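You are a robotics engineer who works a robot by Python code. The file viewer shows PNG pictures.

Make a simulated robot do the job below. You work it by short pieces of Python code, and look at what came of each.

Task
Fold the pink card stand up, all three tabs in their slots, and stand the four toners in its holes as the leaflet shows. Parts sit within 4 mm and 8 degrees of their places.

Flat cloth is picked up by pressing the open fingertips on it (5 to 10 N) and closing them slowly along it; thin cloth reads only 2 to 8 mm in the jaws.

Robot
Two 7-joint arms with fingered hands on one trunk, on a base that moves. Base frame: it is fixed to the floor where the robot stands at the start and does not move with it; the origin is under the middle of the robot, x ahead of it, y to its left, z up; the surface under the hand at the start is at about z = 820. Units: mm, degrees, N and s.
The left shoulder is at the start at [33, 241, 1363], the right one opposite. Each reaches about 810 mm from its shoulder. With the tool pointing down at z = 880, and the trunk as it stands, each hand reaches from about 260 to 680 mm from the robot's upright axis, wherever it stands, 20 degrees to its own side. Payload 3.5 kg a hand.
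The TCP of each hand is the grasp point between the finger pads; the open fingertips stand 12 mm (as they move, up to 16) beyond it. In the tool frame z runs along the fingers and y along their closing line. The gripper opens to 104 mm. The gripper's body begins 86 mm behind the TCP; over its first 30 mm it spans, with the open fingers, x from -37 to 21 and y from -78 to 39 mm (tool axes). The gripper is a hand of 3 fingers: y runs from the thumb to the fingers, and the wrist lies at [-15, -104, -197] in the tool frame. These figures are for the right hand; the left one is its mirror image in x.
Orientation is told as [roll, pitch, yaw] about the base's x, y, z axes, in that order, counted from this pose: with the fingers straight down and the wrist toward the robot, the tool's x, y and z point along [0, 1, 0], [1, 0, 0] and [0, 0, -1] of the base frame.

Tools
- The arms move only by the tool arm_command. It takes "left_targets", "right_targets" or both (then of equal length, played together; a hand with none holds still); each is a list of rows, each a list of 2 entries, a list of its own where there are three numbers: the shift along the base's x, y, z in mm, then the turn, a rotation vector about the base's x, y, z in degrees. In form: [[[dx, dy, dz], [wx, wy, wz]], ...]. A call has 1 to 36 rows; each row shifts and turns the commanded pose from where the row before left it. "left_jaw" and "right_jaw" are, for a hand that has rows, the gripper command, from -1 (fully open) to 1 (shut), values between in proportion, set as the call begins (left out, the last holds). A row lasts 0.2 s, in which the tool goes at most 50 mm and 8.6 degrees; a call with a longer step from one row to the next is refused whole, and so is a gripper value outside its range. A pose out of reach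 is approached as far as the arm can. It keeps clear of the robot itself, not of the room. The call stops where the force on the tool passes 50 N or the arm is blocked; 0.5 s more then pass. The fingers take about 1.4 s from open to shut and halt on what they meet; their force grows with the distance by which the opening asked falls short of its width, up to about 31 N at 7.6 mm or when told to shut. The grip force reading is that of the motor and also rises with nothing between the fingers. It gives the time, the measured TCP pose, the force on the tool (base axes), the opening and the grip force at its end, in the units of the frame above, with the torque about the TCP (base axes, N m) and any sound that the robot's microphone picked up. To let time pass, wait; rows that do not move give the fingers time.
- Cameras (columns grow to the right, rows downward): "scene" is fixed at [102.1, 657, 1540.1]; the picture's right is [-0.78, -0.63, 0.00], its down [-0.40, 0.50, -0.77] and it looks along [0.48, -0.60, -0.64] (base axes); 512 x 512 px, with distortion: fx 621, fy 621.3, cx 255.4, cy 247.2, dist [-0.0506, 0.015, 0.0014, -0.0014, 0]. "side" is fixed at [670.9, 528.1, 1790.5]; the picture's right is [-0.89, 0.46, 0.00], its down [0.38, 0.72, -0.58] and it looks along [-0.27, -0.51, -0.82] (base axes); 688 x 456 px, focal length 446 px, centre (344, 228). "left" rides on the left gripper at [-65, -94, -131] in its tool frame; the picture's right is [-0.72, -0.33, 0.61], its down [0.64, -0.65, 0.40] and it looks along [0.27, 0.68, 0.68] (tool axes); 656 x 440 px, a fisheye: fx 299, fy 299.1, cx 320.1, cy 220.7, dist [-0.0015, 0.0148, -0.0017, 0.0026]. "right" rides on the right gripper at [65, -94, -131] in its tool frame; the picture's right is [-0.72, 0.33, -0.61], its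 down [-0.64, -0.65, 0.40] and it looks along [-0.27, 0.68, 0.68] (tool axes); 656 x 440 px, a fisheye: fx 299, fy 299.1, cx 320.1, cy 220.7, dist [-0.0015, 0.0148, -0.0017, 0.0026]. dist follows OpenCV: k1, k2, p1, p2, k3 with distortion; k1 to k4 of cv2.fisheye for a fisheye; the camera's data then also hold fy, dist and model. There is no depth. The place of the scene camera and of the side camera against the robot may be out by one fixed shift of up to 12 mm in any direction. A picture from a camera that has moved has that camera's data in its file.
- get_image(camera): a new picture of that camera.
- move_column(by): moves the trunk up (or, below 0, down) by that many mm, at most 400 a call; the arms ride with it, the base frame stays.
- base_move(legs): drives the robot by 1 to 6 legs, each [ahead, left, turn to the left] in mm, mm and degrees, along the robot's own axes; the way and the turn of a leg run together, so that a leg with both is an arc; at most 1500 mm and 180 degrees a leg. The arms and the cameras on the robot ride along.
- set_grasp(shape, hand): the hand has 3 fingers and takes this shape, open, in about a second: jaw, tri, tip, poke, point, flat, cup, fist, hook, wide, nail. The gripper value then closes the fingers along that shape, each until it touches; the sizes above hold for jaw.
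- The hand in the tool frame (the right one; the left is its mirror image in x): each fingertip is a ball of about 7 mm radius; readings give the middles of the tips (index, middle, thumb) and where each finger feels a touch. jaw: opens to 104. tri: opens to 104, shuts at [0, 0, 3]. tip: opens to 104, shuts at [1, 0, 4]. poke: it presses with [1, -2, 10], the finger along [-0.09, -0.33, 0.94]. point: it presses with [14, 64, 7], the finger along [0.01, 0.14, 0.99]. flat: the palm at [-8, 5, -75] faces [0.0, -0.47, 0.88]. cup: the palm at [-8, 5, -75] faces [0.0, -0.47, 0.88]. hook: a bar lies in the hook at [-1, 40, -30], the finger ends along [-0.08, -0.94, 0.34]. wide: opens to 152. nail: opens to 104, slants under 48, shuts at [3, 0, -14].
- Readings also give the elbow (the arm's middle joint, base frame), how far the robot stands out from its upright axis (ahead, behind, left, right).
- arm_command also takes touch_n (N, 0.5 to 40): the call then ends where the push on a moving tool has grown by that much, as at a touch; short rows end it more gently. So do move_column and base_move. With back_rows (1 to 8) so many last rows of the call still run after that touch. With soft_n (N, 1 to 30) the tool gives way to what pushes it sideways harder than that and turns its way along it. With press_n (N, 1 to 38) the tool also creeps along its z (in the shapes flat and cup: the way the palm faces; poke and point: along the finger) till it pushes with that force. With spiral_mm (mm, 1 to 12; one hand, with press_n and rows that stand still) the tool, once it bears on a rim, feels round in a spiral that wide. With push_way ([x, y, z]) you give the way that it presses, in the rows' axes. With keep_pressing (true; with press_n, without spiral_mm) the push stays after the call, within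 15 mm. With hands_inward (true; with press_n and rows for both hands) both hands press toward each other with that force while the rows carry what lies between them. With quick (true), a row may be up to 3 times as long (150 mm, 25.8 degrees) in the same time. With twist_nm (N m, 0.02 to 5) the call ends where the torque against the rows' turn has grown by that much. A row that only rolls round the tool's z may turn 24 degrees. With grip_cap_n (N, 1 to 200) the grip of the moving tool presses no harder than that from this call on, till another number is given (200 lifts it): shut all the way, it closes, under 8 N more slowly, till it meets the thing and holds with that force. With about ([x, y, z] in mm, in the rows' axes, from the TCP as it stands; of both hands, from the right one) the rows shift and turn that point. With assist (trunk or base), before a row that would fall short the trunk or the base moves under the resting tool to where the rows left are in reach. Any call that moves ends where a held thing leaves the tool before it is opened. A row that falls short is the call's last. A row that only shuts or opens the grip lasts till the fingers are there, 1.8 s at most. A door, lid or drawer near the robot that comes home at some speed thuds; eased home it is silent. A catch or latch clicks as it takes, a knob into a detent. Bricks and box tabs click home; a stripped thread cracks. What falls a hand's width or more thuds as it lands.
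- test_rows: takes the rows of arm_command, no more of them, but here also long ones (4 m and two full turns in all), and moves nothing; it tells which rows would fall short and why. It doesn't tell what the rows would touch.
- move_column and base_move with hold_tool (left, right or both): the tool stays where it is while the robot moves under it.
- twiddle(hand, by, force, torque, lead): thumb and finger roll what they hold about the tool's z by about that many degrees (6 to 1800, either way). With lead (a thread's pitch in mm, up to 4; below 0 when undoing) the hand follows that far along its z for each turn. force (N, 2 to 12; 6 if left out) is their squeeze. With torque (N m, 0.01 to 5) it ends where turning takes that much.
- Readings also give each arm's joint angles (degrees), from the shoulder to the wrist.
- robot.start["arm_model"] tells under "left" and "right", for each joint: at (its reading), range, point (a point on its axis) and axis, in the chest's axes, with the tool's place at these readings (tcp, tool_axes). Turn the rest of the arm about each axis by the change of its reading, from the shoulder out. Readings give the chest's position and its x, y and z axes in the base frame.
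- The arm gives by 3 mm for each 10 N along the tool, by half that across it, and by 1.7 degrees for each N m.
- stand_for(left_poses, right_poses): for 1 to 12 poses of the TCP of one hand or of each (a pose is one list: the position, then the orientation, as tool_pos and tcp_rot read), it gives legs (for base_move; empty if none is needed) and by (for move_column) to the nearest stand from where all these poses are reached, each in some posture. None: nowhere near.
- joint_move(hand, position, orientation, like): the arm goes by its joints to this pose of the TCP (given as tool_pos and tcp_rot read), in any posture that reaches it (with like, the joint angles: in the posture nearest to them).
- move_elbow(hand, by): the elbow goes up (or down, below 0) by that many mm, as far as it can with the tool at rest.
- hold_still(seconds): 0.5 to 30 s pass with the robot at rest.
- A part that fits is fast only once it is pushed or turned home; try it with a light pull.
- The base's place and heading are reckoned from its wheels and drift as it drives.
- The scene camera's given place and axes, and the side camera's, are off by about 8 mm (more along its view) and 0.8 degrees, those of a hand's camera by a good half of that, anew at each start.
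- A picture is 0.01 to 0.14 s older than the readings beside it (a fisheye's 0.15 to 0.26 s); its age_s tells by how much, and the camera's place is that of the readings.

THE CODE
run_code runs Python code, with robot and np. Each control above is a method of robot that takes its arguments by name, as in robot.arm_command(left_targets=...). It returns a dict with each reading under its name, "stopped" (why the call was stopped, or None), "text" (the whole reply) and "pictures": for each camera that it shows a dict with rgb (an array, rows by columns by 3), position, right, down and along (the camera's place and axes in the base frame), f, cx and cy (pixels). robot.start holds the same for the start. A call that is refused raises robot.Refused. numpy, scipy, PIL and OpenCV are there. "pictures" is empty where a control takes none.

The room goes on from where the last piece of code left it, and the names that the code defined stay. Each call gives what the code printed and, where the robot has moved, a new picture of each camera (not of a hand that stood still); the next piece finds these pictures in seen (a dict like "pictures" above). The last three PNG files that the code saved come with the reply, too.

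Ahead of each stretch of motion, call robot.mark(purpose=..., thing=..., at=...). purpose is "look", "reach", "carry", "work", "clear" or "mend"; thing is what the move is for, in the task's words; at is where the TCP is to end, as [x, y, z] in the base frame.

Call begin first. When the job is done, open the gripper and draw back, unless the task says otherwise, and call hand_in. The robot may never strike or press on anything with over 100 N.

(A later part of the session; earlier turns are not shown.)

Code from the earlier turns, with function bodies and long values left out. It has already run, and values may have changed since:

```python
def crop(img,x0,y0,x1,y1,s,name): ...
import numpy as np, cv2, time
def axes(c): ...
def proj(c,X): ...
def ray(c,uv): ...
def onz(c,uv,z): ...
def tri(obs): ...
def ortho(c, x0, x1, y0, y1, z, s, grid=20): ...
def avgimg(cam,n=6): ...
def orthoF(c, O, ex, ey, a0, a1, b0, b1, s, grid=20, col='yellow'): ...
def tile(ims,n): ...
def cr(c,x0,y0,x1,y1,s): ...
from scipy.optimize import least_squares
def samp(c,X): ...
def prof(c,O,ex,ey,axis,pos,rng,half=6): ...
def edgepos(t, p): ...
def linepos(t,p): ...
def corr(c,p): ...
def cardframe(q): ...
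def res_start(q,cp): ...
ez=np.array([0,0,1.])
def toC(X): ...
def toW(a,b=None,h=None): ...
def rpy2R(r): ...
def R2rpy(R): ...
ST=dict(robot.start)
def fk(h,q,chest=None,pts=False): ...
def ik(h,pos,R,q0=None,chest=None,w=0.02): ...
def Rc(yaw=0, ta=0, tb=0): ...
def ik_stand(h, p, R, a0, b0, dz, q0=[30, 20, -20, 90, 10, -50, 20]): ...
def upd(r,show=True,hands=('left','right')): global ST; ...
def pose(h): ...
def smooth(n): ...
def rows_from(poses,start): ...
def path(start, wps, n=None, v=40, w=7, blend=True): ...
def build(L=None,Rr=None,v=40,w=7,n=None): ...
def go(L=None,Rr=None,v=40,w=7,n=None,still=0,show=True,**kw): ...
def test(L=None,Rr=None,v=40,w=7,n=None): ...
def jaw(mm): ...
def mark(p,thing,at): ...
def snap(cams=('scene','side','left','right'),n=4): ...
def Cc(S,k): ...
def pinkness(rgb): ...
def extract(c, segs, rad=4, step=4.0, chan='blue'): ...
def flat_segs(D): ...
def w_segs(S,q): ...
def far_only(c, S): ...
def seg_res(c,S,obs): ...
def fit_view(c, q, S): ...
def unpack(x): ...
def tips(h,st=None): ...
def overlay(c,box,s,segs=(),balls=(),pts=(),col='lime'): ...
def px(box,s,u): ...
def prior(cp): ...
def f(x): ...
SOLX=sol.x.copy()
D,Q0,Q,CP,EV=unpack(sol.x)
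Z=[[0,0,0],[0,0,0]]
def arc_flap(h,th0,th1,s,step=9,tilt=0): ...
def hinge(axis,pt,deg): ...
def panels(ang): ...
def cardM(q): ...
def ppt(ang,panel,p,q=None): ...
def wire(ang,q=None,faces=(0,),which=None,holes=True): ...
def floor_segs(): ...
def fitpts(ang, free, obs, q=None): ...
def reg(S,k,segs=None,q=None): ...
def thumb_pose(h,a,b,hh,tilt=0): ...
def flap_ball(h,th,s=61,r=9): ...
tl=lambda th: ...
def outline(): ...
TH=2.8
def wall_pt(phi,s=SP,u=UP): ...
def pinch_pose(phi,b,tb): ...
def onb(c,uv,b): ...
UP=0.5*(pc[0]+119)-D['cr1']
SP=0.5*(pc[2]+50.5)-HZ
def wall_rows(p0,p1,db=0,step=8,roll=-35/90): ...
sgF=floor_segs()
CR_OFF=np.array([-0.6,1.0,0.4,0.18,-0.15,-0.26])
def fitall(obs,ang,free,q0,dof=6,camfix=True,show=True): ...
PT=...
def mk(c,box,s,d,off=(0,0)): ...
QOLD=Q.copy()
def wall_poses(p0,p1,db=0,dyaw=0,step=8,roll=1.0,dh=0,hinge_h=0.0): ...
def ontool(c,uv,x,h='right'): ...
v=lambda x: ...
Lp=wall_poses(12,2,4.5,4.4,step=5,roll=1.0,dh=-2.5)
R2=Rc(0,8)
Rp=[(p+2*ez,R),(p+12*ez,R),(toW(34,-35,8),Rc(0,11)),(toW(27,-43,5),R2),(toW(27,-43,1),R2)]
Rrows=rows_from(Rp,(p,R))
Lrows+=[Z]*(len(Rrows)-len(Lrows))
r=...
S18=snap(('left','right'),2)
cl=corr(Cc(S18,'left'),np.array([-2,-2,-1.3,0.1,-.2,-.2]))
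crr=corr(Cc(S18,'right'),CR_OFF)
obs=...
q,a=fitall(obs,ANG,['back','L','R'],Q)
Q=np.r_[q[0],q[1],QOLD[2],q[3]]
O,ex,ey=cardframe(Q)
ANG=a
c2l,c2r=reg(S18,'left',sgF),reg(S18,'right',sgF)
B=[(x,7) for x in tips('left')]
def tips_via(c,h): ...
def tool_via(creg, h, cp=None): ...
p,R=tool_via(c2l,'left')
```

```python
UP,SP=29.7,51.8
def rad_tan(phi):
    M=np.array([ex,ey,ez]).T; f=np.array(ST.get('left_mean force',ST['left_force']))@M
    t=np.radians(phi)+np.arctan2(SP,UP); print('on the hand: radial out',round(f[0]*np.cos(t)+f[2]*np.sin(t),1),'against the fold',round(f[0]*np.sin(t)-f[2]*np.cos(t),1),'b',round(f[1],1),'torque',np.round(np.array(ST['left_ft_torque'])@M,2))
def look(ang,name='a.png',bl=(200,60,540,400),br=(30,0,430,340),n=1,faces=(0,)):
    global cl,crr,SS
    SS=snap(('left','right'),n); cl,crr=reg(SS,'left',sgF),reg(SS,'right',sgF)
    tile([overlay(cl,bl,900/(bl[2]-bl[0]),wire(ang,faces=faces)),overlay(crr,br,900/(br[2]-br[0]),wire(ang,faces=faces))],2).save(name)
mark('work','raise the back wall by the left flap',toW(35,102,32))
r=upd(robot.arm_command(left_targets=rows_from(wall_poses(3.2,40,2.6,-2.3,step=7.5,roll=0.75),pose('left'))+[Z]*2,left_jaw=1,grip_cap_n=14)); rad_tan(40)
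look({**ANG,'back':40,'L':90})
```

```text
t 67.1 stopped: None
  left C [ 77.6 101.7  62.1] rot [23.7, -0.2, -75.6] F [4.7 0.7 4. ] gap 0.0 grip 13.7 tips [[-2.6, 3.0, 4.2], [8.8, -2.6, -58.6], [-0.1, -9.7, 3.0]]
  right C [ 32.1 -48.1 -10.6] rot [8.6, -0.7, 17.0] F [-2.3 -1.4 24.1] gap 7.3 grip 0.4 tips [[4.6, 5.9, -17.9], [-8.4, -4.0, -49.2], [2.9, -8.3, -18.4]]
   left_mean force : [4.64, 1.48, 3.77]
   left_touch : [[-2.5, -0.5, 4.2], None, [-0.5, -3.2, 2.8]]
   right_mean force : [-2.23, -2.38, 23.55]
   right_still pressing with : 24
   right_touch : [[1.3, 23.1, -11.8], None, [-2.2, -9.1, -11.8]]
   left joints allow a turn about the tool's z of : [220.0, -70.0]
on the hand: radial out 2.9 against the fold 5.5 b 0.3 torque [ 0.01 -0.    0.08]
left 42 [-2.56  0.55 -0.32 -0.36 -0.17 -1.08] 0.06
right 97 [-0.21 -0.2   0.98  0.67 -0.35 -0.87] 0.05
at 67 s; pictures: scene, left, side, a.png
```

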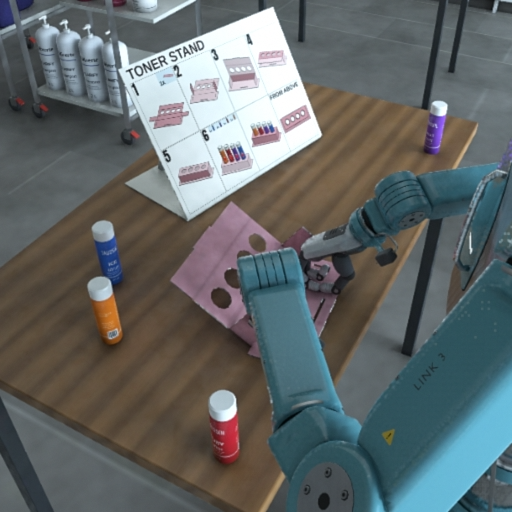

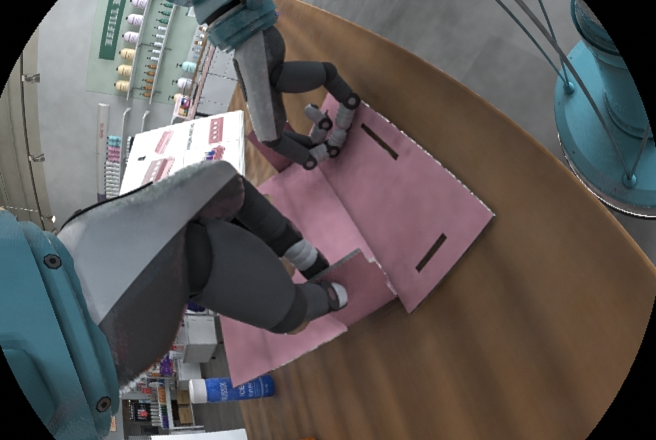

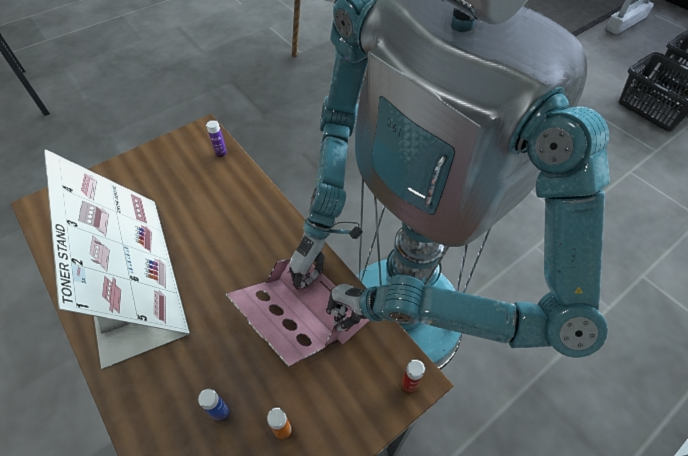

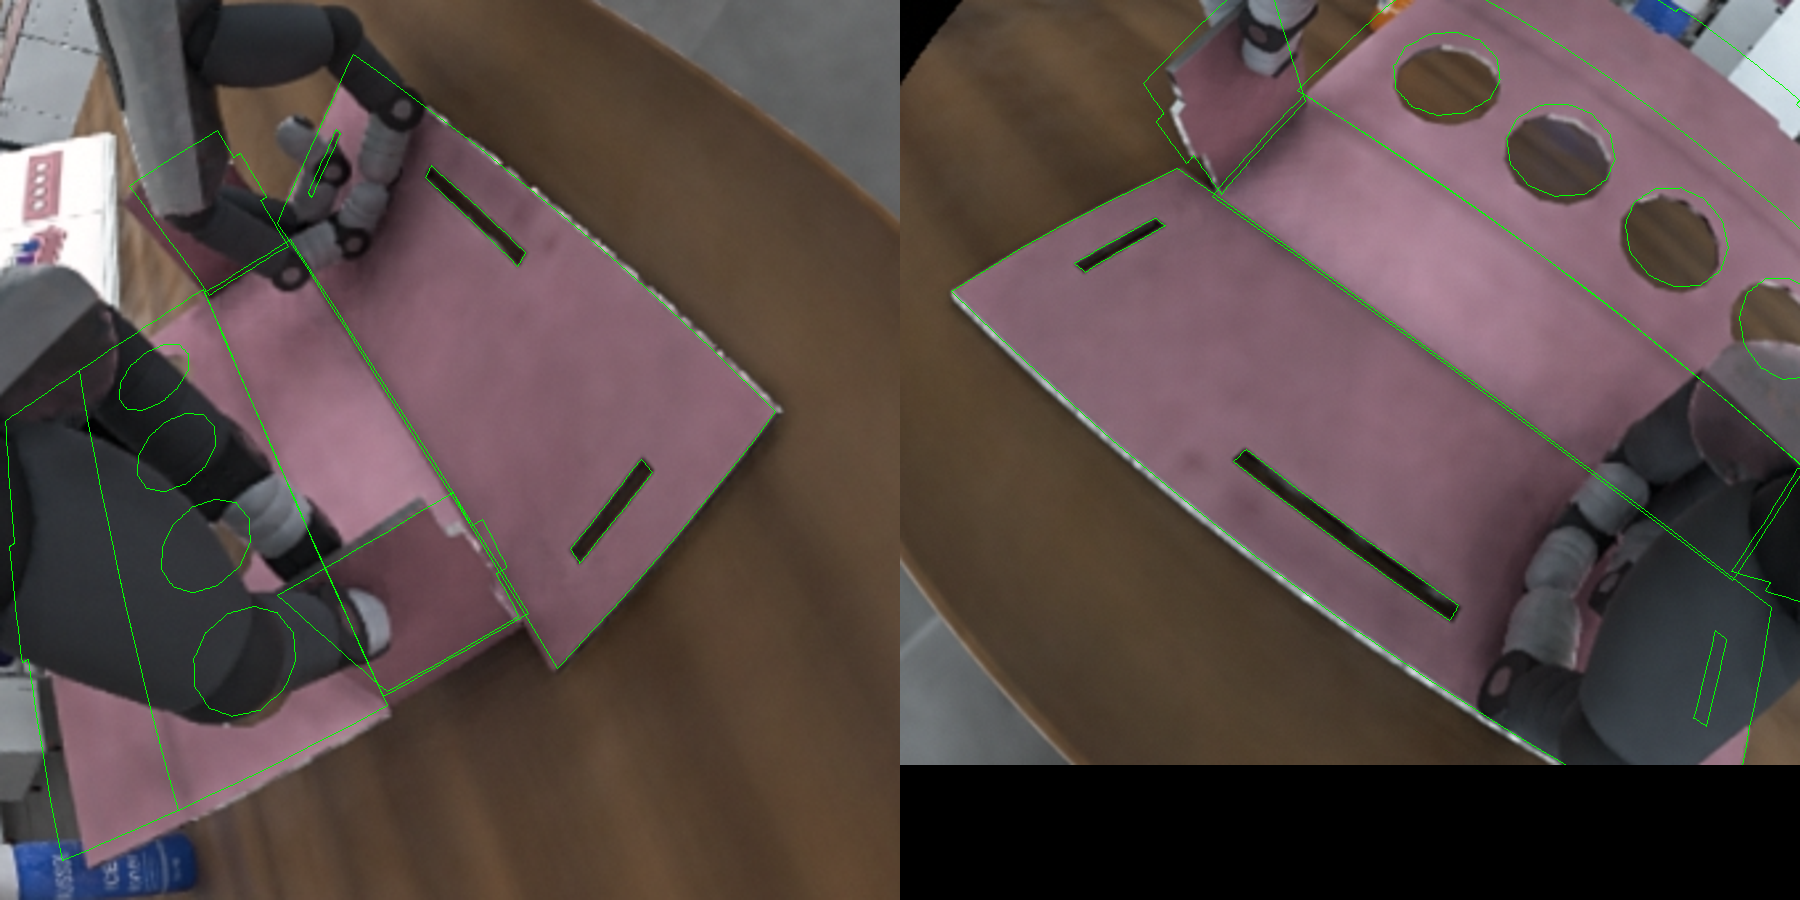

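```python
def refit_floor(S,cams=('left','right'),segs=None,show=True):
    global Q,O,ex,ey
    segs=sgF if segs is None else segs
    Vv=[(Cc(S,k),fit_view(Cc(S,k),Q,segs)[0]) for k in cams]
    def f(x):
        q=np.r_[x[0],x[1],Q[2],x[2]]; W=w_segs(segs,q); e=x[3:].reshape(-1,6)
        return np.r_[np.concatenate([seg_res(corr(c,e[i]),W,o)/.5 for i,(c,o) in enumerate(Vv)]),(e/np.array([1.2,1.2,1.2,.2,.2,.2])).ravel()]
    s=least_squares(f,np.r_[Q[[0,1,3]],np.zeros(6*len(Vv))],loss='soft_l1',f_scale=1.5); qn=np.r_[s.x[0],s.x[1],Q[2],s.x[2]]
    if show: print('card moved',np.round(toC(qn[:3]),1),round(qn[3]-Q[3],2))
    Q=qn; O,ex,ey=cardframe(Q); return [corr(c,s.x[3+6*i:9+6*i]) for i,(c,o) in enumerate(Vv)]
obs=mk(cl,(200,60),900/340,dict(Ln=(422,499),c2l=(390,715),farl=(90,865)))+mk(crr,(30,0),900/400,dict(Ln=(270,68),h0=(545,83),h1=(660,160),h2=(770,243)))
a,e=fitpts({**ANG,'back':35},['back','L'],obs); print(a,e); ANG=a
refit_floor(SS)
r=upd(robot.arm_command(left_targets=rows_from(wall_poses(ANG['back'],72,0,0,step=7.5,roll=0.85,dh=-0.5),pose('left'))+[Z]*2)); rad_tan(72)
look({**ANG,'back':72,'L':90})
```

```text
{'back': 34.84636608478228, 'top': 0, 'front': 0, 'L': 93.60052070134954, 'R': 91.30578112096642} [ 0.2  0.3  1.  -2.   0.9  0.7 -0.4  1.2  0.4  0.4 -1.2 -0.6  0.2  0.3]
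card moved [-0.5  0.6  0. ] 1.3
t 68.5 stopped: None
  left C [43.2 98.8 46. ] rot [55.2, 0.8, -75.5] F [2.  0.3 4.4] gap 0.0 grip 14.6 tips [[-2.7, 3.0, 3.7], [8.8, -2.6, -58.6], [-0.9, -9.0, 2.6]]
  right C [ 31.4 -49.4 -10.6] rot [8.6, -0.7, 17.0] F [-3.7 -1.7 22.7] gap 7.4 grip 0.8 tips [[4.6, 5.9, -17.9], [-8.4, -4.0, -49.2], [2.9, -8.3, -18.4]]
   left_mean force : [2.26, 1.71, 4.72]
   left_touch : [[-3.2, -1.6, 4.3], None, [-0.1, -4.3, 3.2]]
   right_mean force : [-1.61, -1.8, 23.15]
   right_still pressing with : 24
   right_touch : [[1.2, 22.8, -12.3], None, [-2.1, -8.7, -11.9]]
   left joints allow a turn about the tool's z of : [140.0, -60.0]
on the hand: radial out 1.7 against the fold 5.1 b 1.0 torque [-0.03 -0.07  0.02]
left 27 [ 0.52  0.12 -0.81 -0.02 -0.01 -0.09] 0.08
right 74 [-0.64  0.37  0.6  -0.01 -0.01 -0.01] 0.05
at 69 s; pictures: scene, left, side, a.png
```

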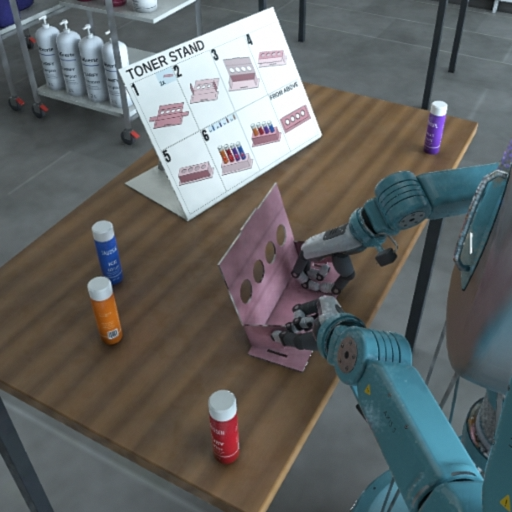

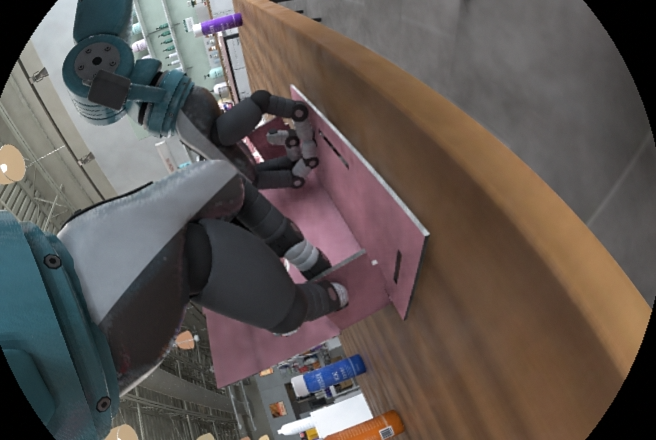

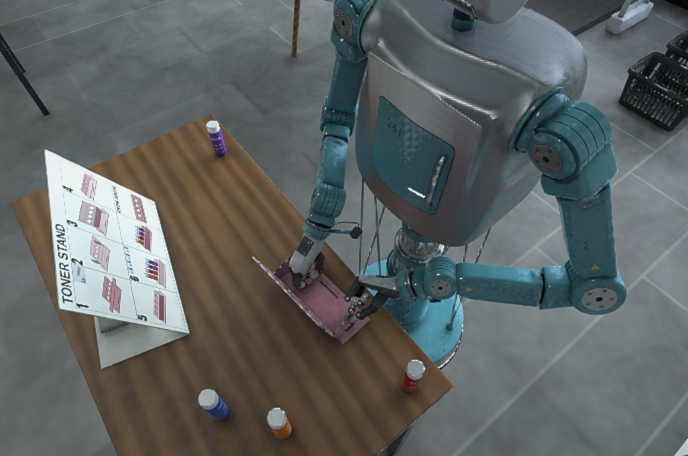

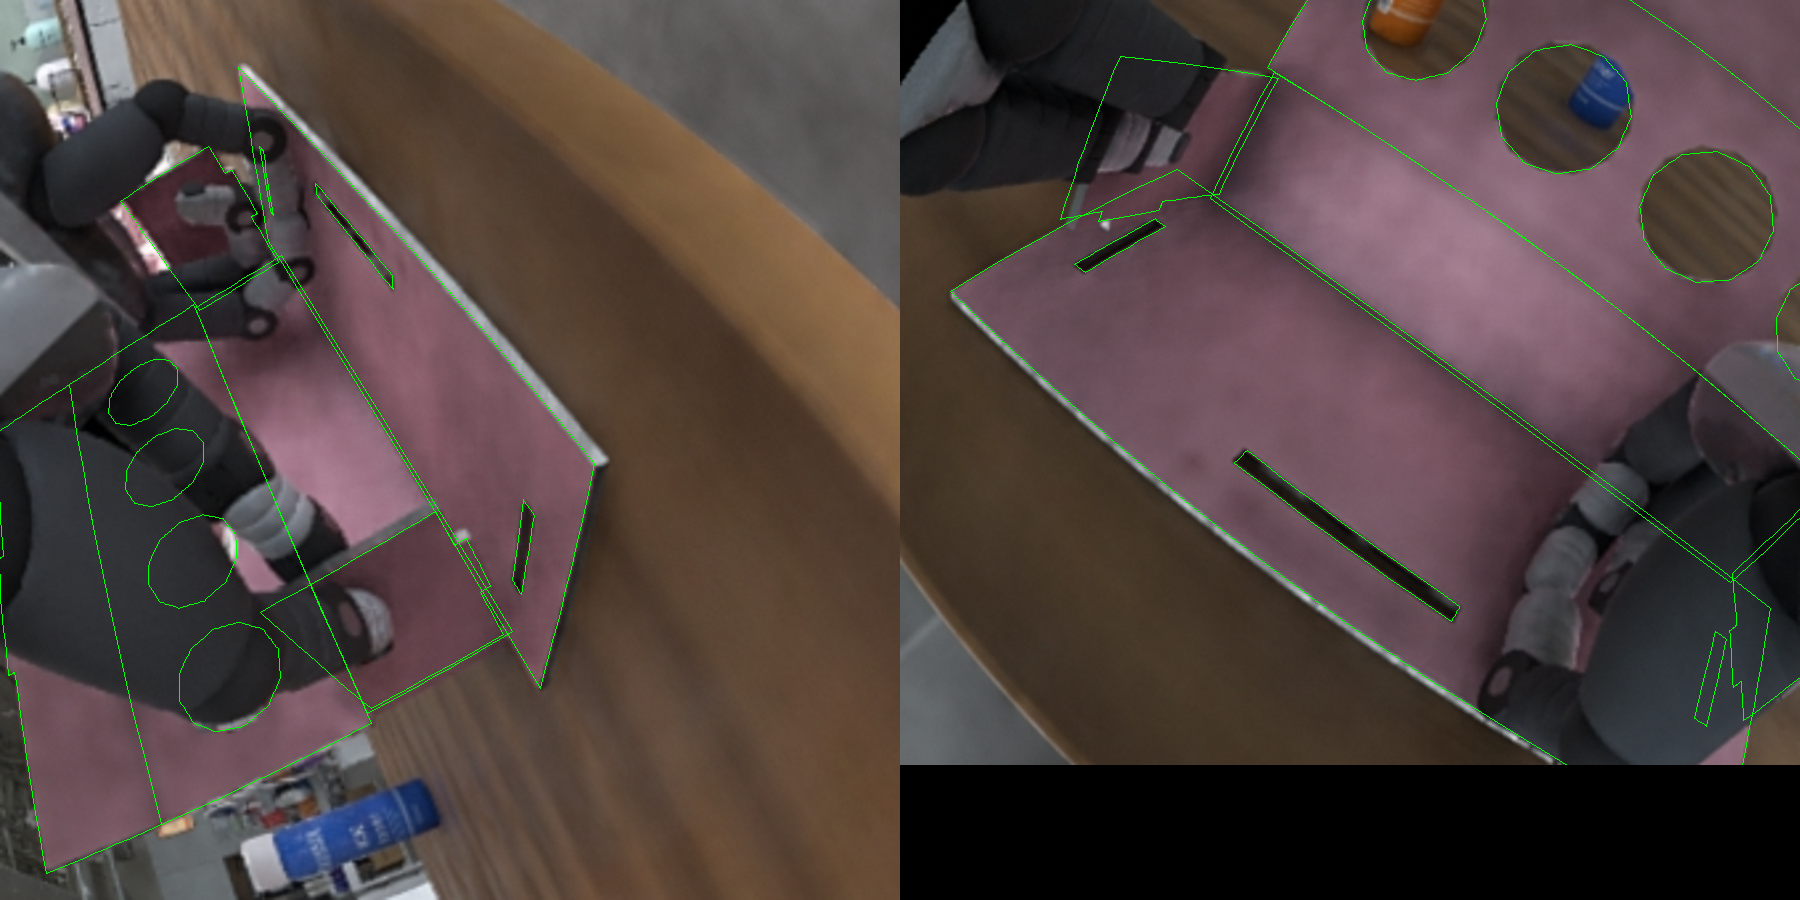

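```python
obs=mk(cl,(200,60),900/340,dict(Ln=(429,504),c2l=(371,722),farl=(46,872)))+mk(crr,(30,0),900/400,dict(Ln=(172,226)))
a,e=fitpts({**ANG,'back':72},['back','L'],obs); print(a,e); ANG=a
db=SP*np.sin(np.radians(ANG['L']-90))
r=upd(robot.arm_command(left_targets=rows_from(wall_poses(ANG['back'],84,db,0,step=4.5,roll=0.5),pose('left'))+[Z]*2)); rad_tan(84)
look({**ANG,'back':84,'L':90},bl=(300,220,460,380),br=(60,40,220,200),n=3,faces=(0,-TH))
S19=snap(('scene','side'),3)
tile([cr(SS['left'],240,80,360,200,7),cr(S19['side'],255,240,335,320,10)],2).save('b.png')
```

```text
{'back': 71.9151080784946, 'top': 0, 'front': 0, 'L': 94.0726731143688, 'R': 91.30578112096642} [-0.2 -1.2  0.1  0.4  0.4  0.6 -1.2 -0.2]
t 69.9 stopped: None
  left C [ 34.9 102.8  36.5] rot [61.4, 0.9, -75.3] F [ 3.7 -0.6  3. ] gap 0.0 grip 14.3 tips [[-2.7, 3.0, 3.7], [8.8, -2.6, -58.6], [-0.9, -9.0, 2.6]]
  right C [ 31.5 -49.3 -10.6] rot [8.6, -0.7, 17.0] F [-2.8 -1.7 23.2] gap 7.4 grip 1.2 tips [[4.6, 5.9, -17.9], [-8.4, -4.0, -49.2], [2.9, -8.3, -18.4]]
   left_mean force : [2.12, 0.77, 3.87]
   left_touch : [[-2.7, -0.3, 4.0], None, [-0.7, -4.1, 2.9]]
   right_mean force : [-1.93, -1.49, 22.89]
   right_still pressing with : 24
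   right_touch : [[1.0, 22.1, -11.2], None, [-2.0, -9.2, -12.4]]
   left joints allow a turn about the tool's z of : [130.0, -70.0]
on the hand: radial out 0.4 against the fold 4.5 b 0.2 torque [-0.07 -0.06 -0.06]
left 8 [ 0.88  2.56 -2.74  0.23  0.49  1.54] 0.22
right 77 [ 4.26 10.09  2.   -2.69  0.79 -0.76] 0.08
at 70 s; pictures: scene, left, side, a.png, b.png
```

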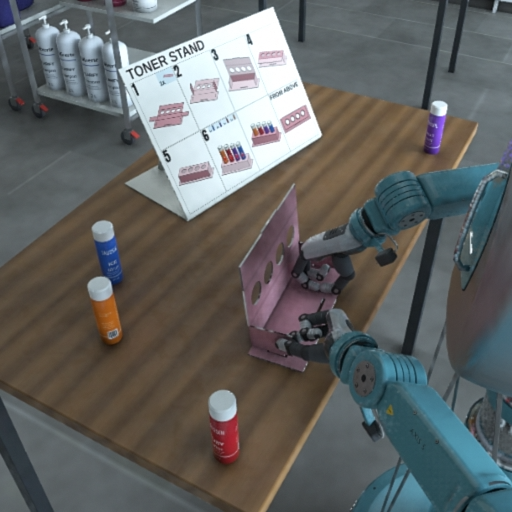

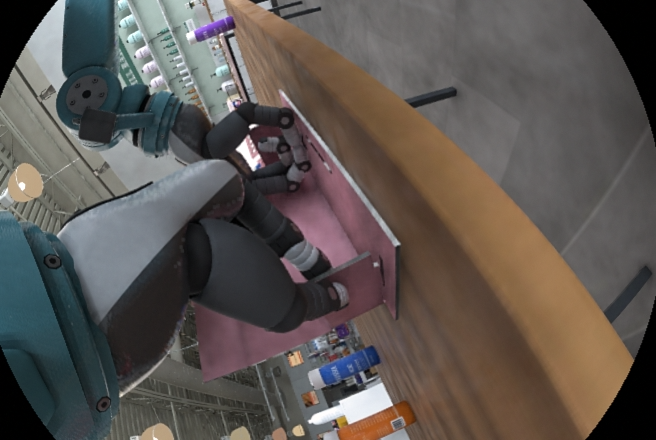

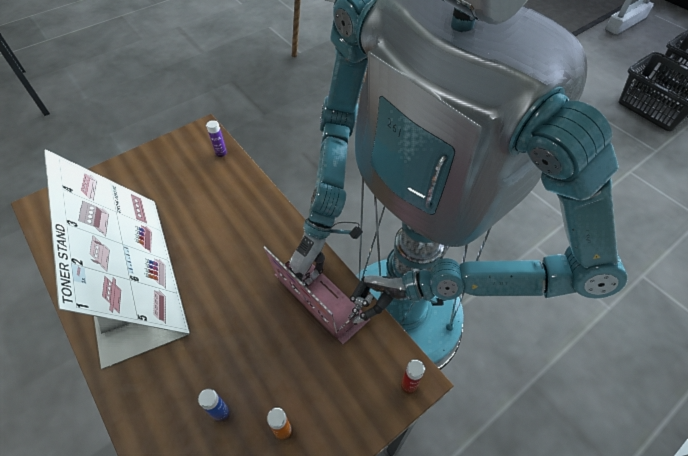

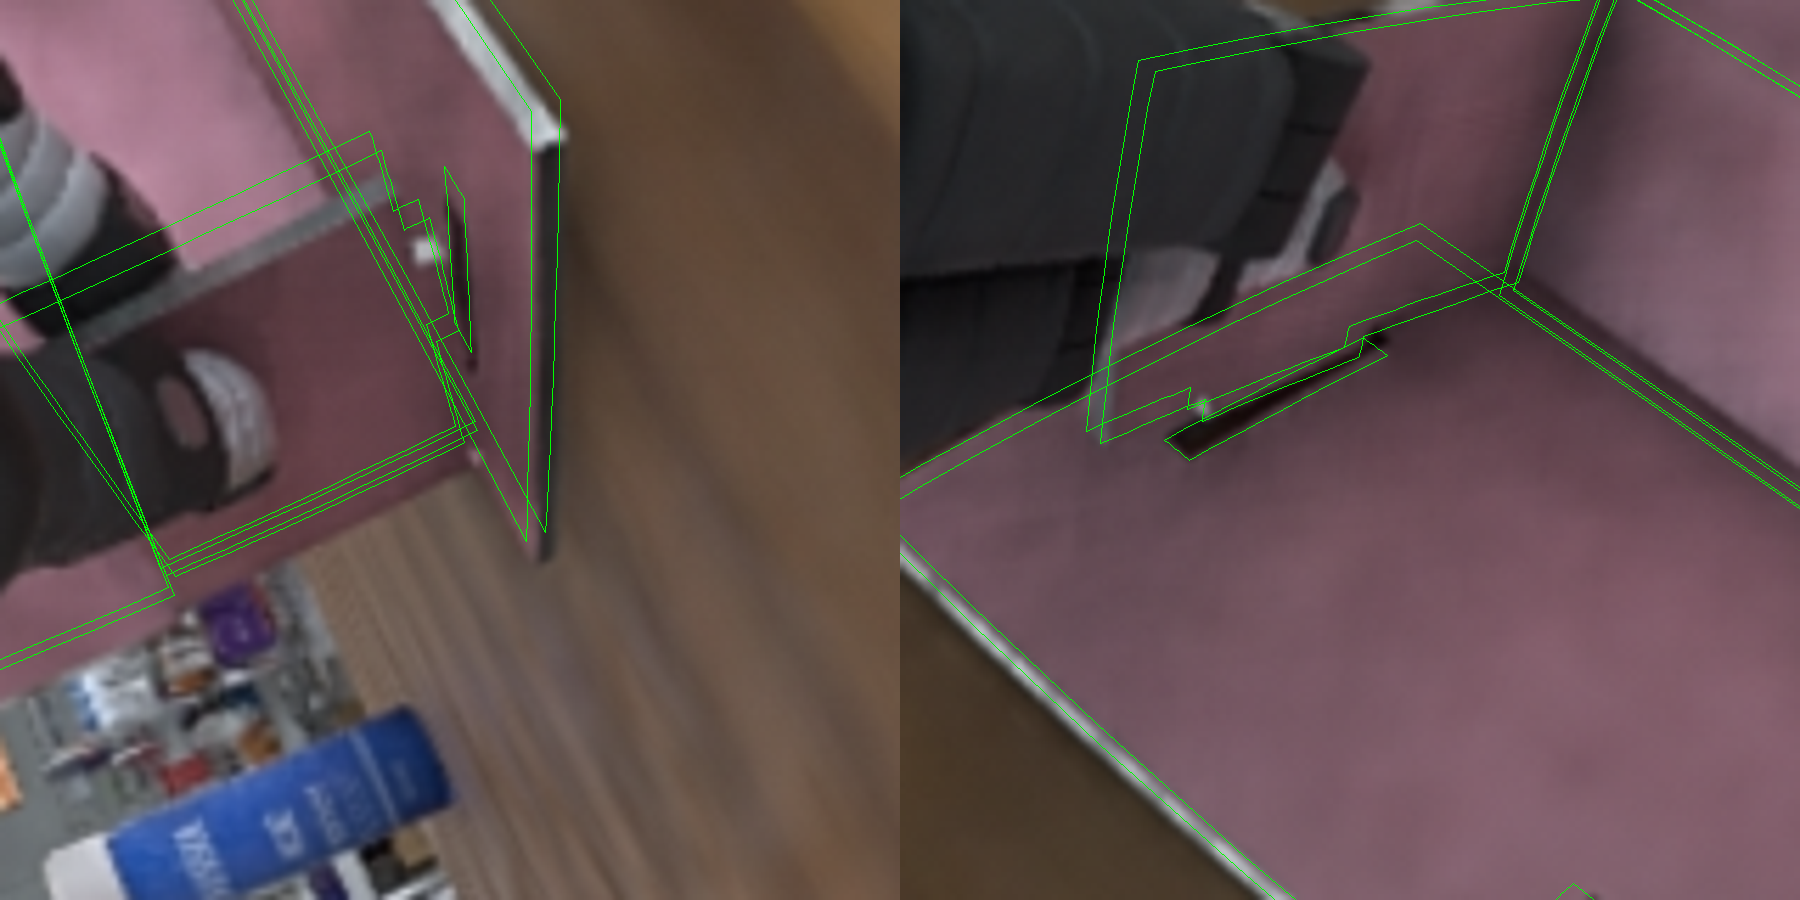

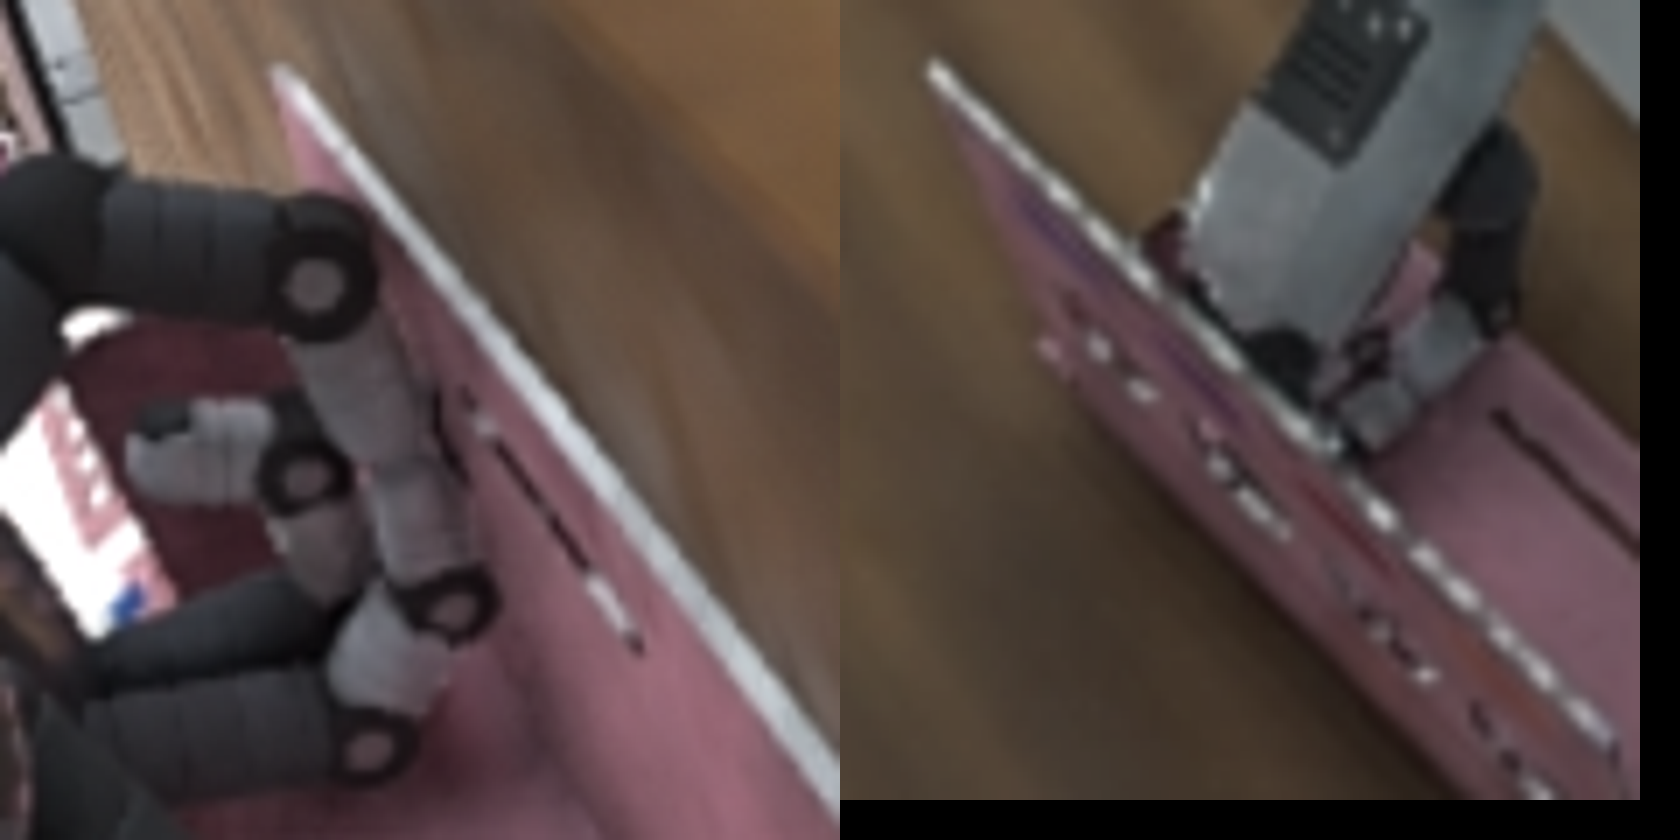

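```python
crr=corr(Cc(SS,'right'),np.array([-0.64,0.37,0.6,0,0,0])); cl0=Cc(SS,'left')
s=900/160
pl=[(PT['fl'],px((300,220),s,(538,150))),(PT['bl'],px((300,220),s,(538,560))),(PT['fr'],px((240,80),7,(274,72))),(PT['sfl'],px((240,80),7,(638,648))),(PT['sl1'],px((300,220),s,(470,365)))]
pp=least_squares(lambda p:np.r_[np.concatenate([proj(corr(cl0,p),ppt(ANG,*k))-u for k,u in pl]),p[:3]/1.5,p[3:]/.25],np.zeros(6)); print(np.round(pp.x,2),np.round(pp.fun[:10],1)); cl=corr(cl0,pp.x)
tabL=('L',(87.5,158.5,-1.4))
obs=[(cl,*tabL,px((300,220),s,(426,250))),(crr,*tabL,px((60,40),s,(302,407))),(cl,*PT['Ln'],px((300,220),s,(388,185))),(crr,*PT['Ln'],px((60,40),s,(195,430)))]
a,e=fitpts({**ANG,'back':84},['back','L'],obs); print(a,e)
print(toC(tri([(obs[0][0],obs[0][3]),(obs[1][0],obs[1][3])])[0]))
tile([overlay(cl,(300,220,460,380),s,wire(a,faces=(0,-TH))),overlay(crr,(60,40,220,200),s,wire(a,faces=(0,-TH)))],2).save('a.png')
```

```text
[ 0.07 -0.69  0.34  0.08 -0.03 -0.04] [-0.2 -0.8 -0.2  0.9 -0.3  0.1  1.1  0.4 -0.3 -0.3]
{'back': 84.38864524952058, 'top': 0, 'front': 0, 'L': 88.89994763318134, 'R': 91.30578112096642} [-0.8  0.  -1.2 -1.5 -0.2 -0.8 -1.   1.3]
[ 34.23136733 105.70737034   3.93695736]
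at 70 s; pictures: a.png
```

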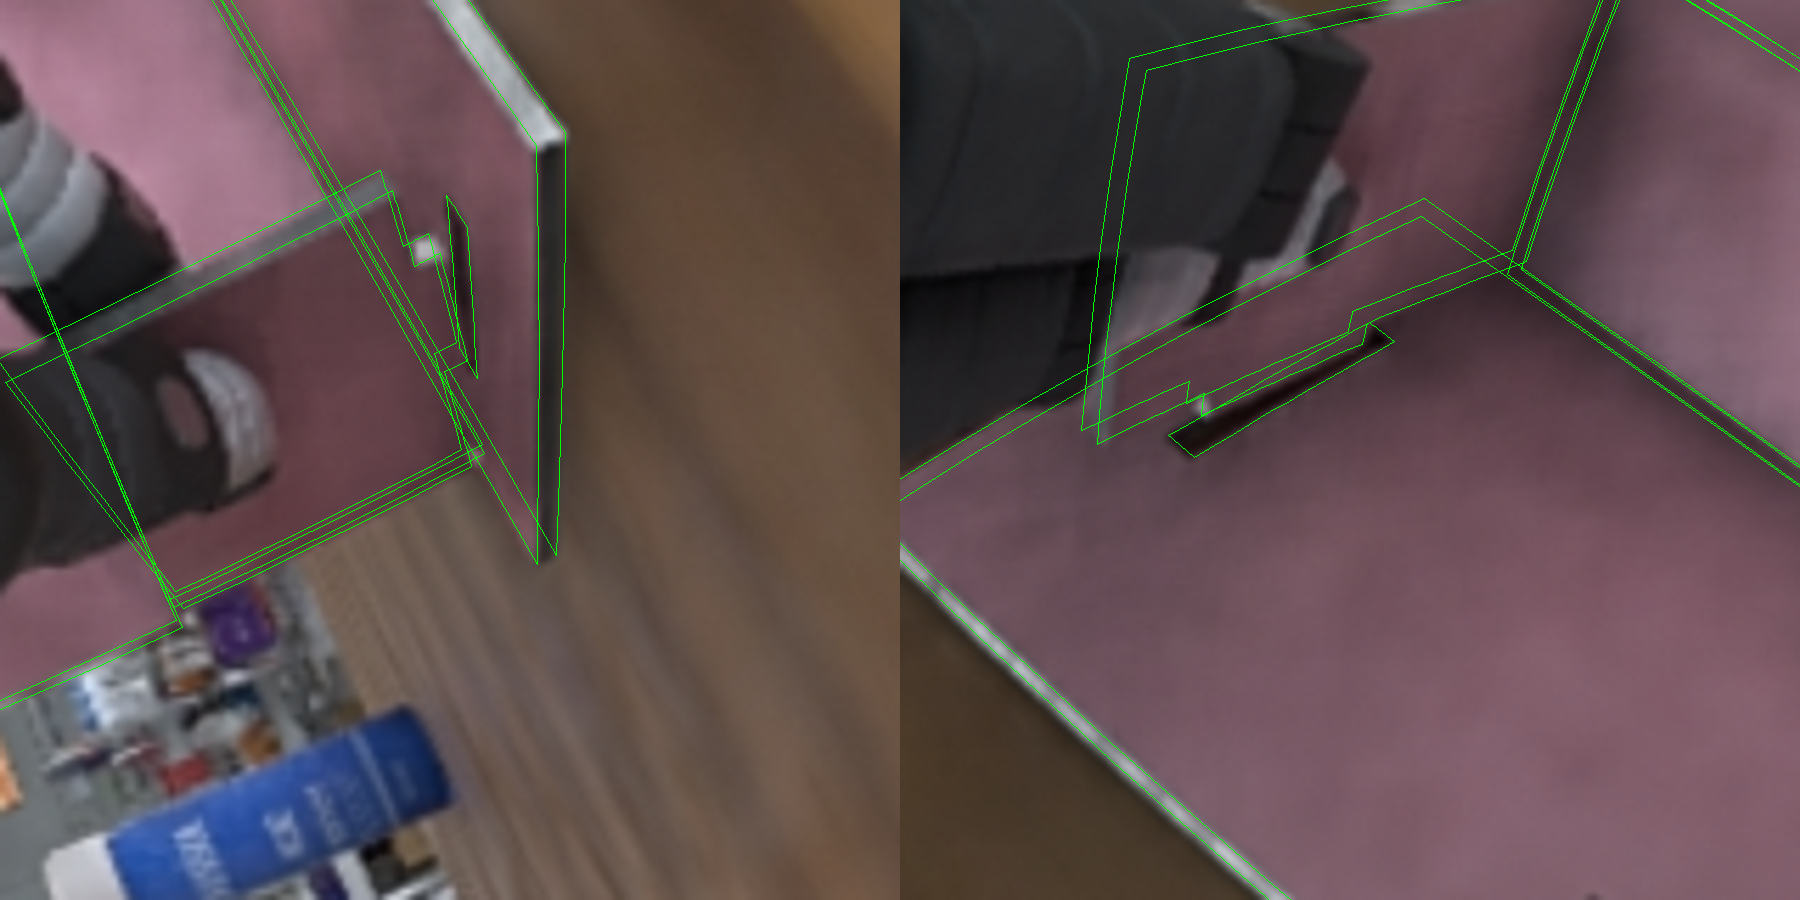

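```python
ANG=a
mark('work','press the two side tabs into their slots',toW(31,102,29))
r=upd(robot.arm_command(left_targets=rows_from(wall_poses(84.4,92,-0.6,0,step=2,roll=0.4),pose('left'))+[Z]*3)); rad_tan(90); print(r['text'][-400:])
SS=snap(n=3)
crr=corr(Cc(SS,'right'),np.array([-0.64,0.37,0.6,0,0,0])); cl=corr(Cc(SS,'left'),pp.x); a={**ANG,'back':90,'L':90,'R':90}
tile([overlay(cl,(300,220,460,380),s,wire(a,faces=(0,))),overlay(crr,(60,40,220,200),s,wire(a,faces=(0,))),cr(SS['left'],300,220,460,380,s),cr(SS['right'],60,40,220,200,s)],2).save('a.png')
```

```text
t 71.3 stopped: None
  left C [ 31.6 102.2  32.5] rot [64.8, 1.0, -75.3] F [ 5.2  0.9 10.3] gap 0.0 grip 13.8 tips [[-2.7, 3.0, 3.7], [8.8, -2.6, -58.6], [0.0, -9.1, 3.0]]
  right C [ 31.4 -49.4 -10.6] rot [8.6, -0.7, 17.0] F [-3.4 -0.9 23.3] gap 7.4 grip 0.5 tips [[4.6, 5.9, -17.9], [-8.4, -4.0, -49.2], [2.9, -8.3, -18.4]]
   left_mean force : [4.28, 2.63, 9.98]
   left_touch : [[-3.3, -1.4, 4.1], None, [-0.5, -4.1, 3.7]]
   right_mean force : [-2.27, -2.32, 23.6]
   right_still pressing with : 24
   right_touch : [[1.1, 23.7, -12.3], None, [-2.7, -10.1, -12.5]]
   left joints allow a turn about the tool's z of : [130.0, -70.0]
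   heard : click, click
on the hand: radial out 0.8 against the fold 11.1 b 1.4 torque [-0.02 -0.08 -0.02]
06.8, -10.9, -62.6, 48.9]
right_elbow: [250.2, -292.7, 1005.5]
left joints allow a turn about the tool's z of: [130.0, -70.0]
trunk travel left (down, up): [-398.0, 356.0]
robot x, y, heading: [128.7, -8.3, 12.3]
stands out: [406.0, 240.0, 446.0, 368.0]
chest position: [151.8, -7.9, 1304.7]
chest axes: [[0.9751, 0.2131, -0.0609], [-0.2135, 0.9769, 0.0], [0.0595, 0.013, 0.9981]]
heard: click, click
at 71 s; pictures: scene, left, side, a.png
```

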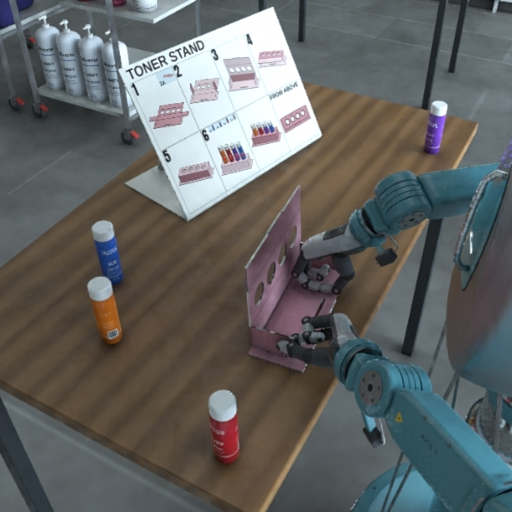

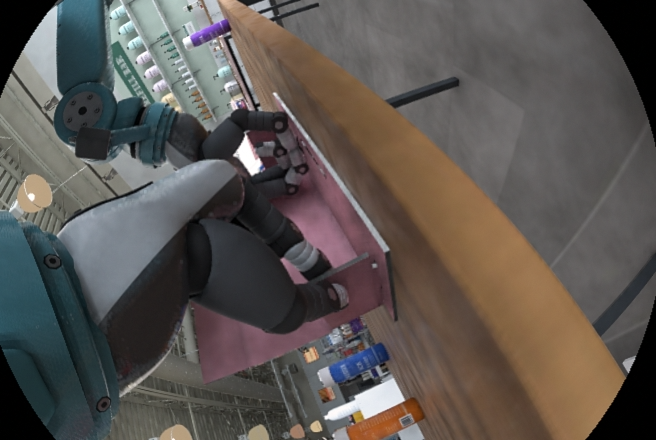

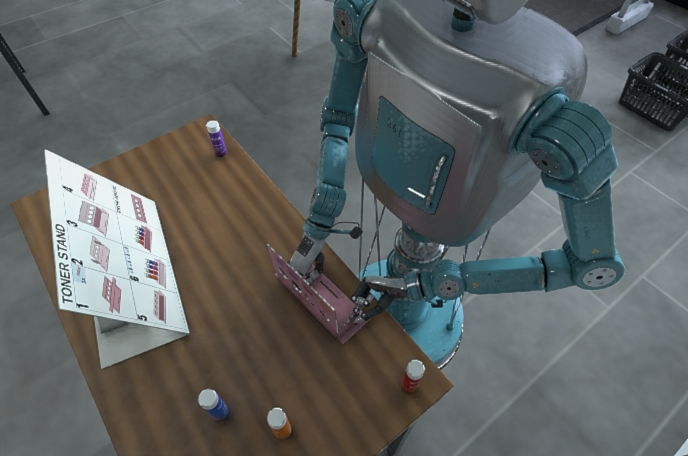

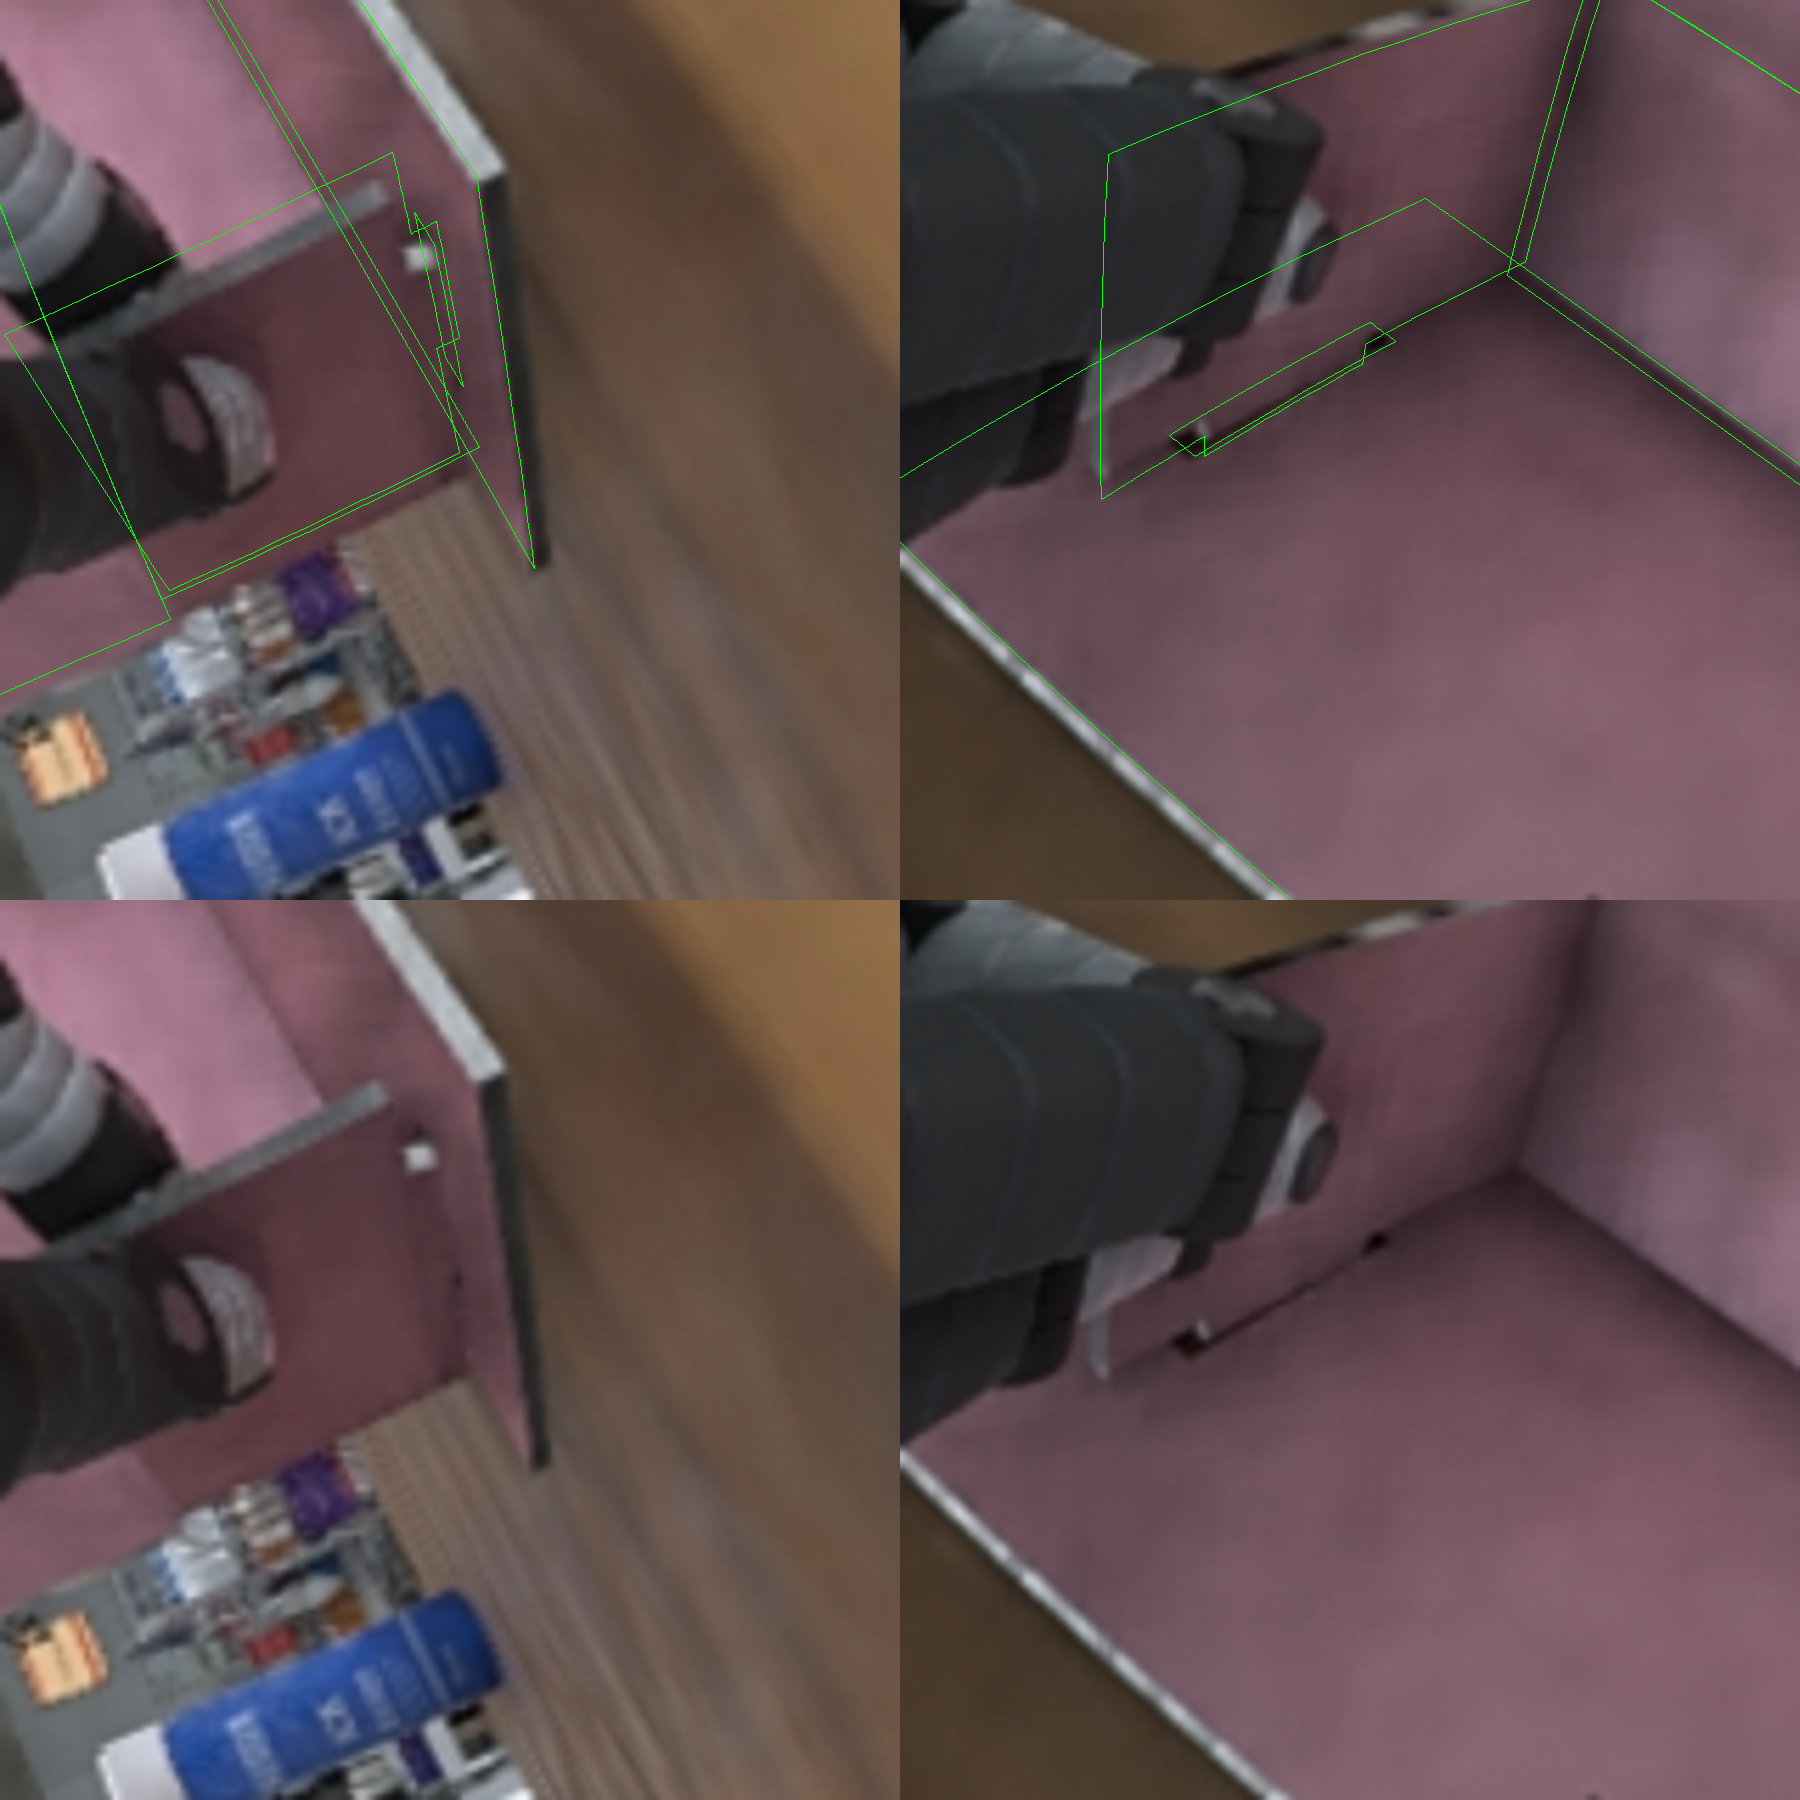

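```python
obs=[(cl,*tabL,px((300,220),s,(421,256))),(crr,*tabL,px((60,40),s,(302,430))),(cl,*PT['Ln'],px((300,220),s,(383,192))),(crr,*PT['Ln'],px((60,40),s,(199,474)))]
a,e=fitpts({**ANG,'back':88},['back','L'],obs); print(a,e); ANG=a
csc,csd=Cc(SS,'scene'),Cc(SS,'side')
# fixed cameras: carry over the odometry shift found earlier
def fixed(S,k):
    c=dict(Cc(S,k)); d,q0,q1,_,_=unpack(SOLX); M=cardM(q1)@np.linalg.inv(cardM(q0))
    c['position']=M[:3,:3]@c['position']+M[:3,3]; c['right'],c['down'],c['along']=axes(c)@M[:3,:3].T; return c
csc,csd=fixed(SS,'scene'),fixed(SS,'side')
tile([overlay(csc,(220,170,380,390),4,wire(a)),overlay(csd,(240,220,400,360),5.5,wire(a)),overlay(cl,(170,60,470,400),2.7,wire(a)),overlay(crr,(30,0,530,400),1.8,wire(a))],2).save('a.png')
```

```text
{'back': 88.0345260490175, 'top': 0, 'front': 0, 'L': 89.15033321777756, 'R': 91.30578112096642} [-0.6 -0.9 -1.5 -1.1 -0.1 -2.  -1.8 -0.5]
at 71 s; pictures: a.png
```

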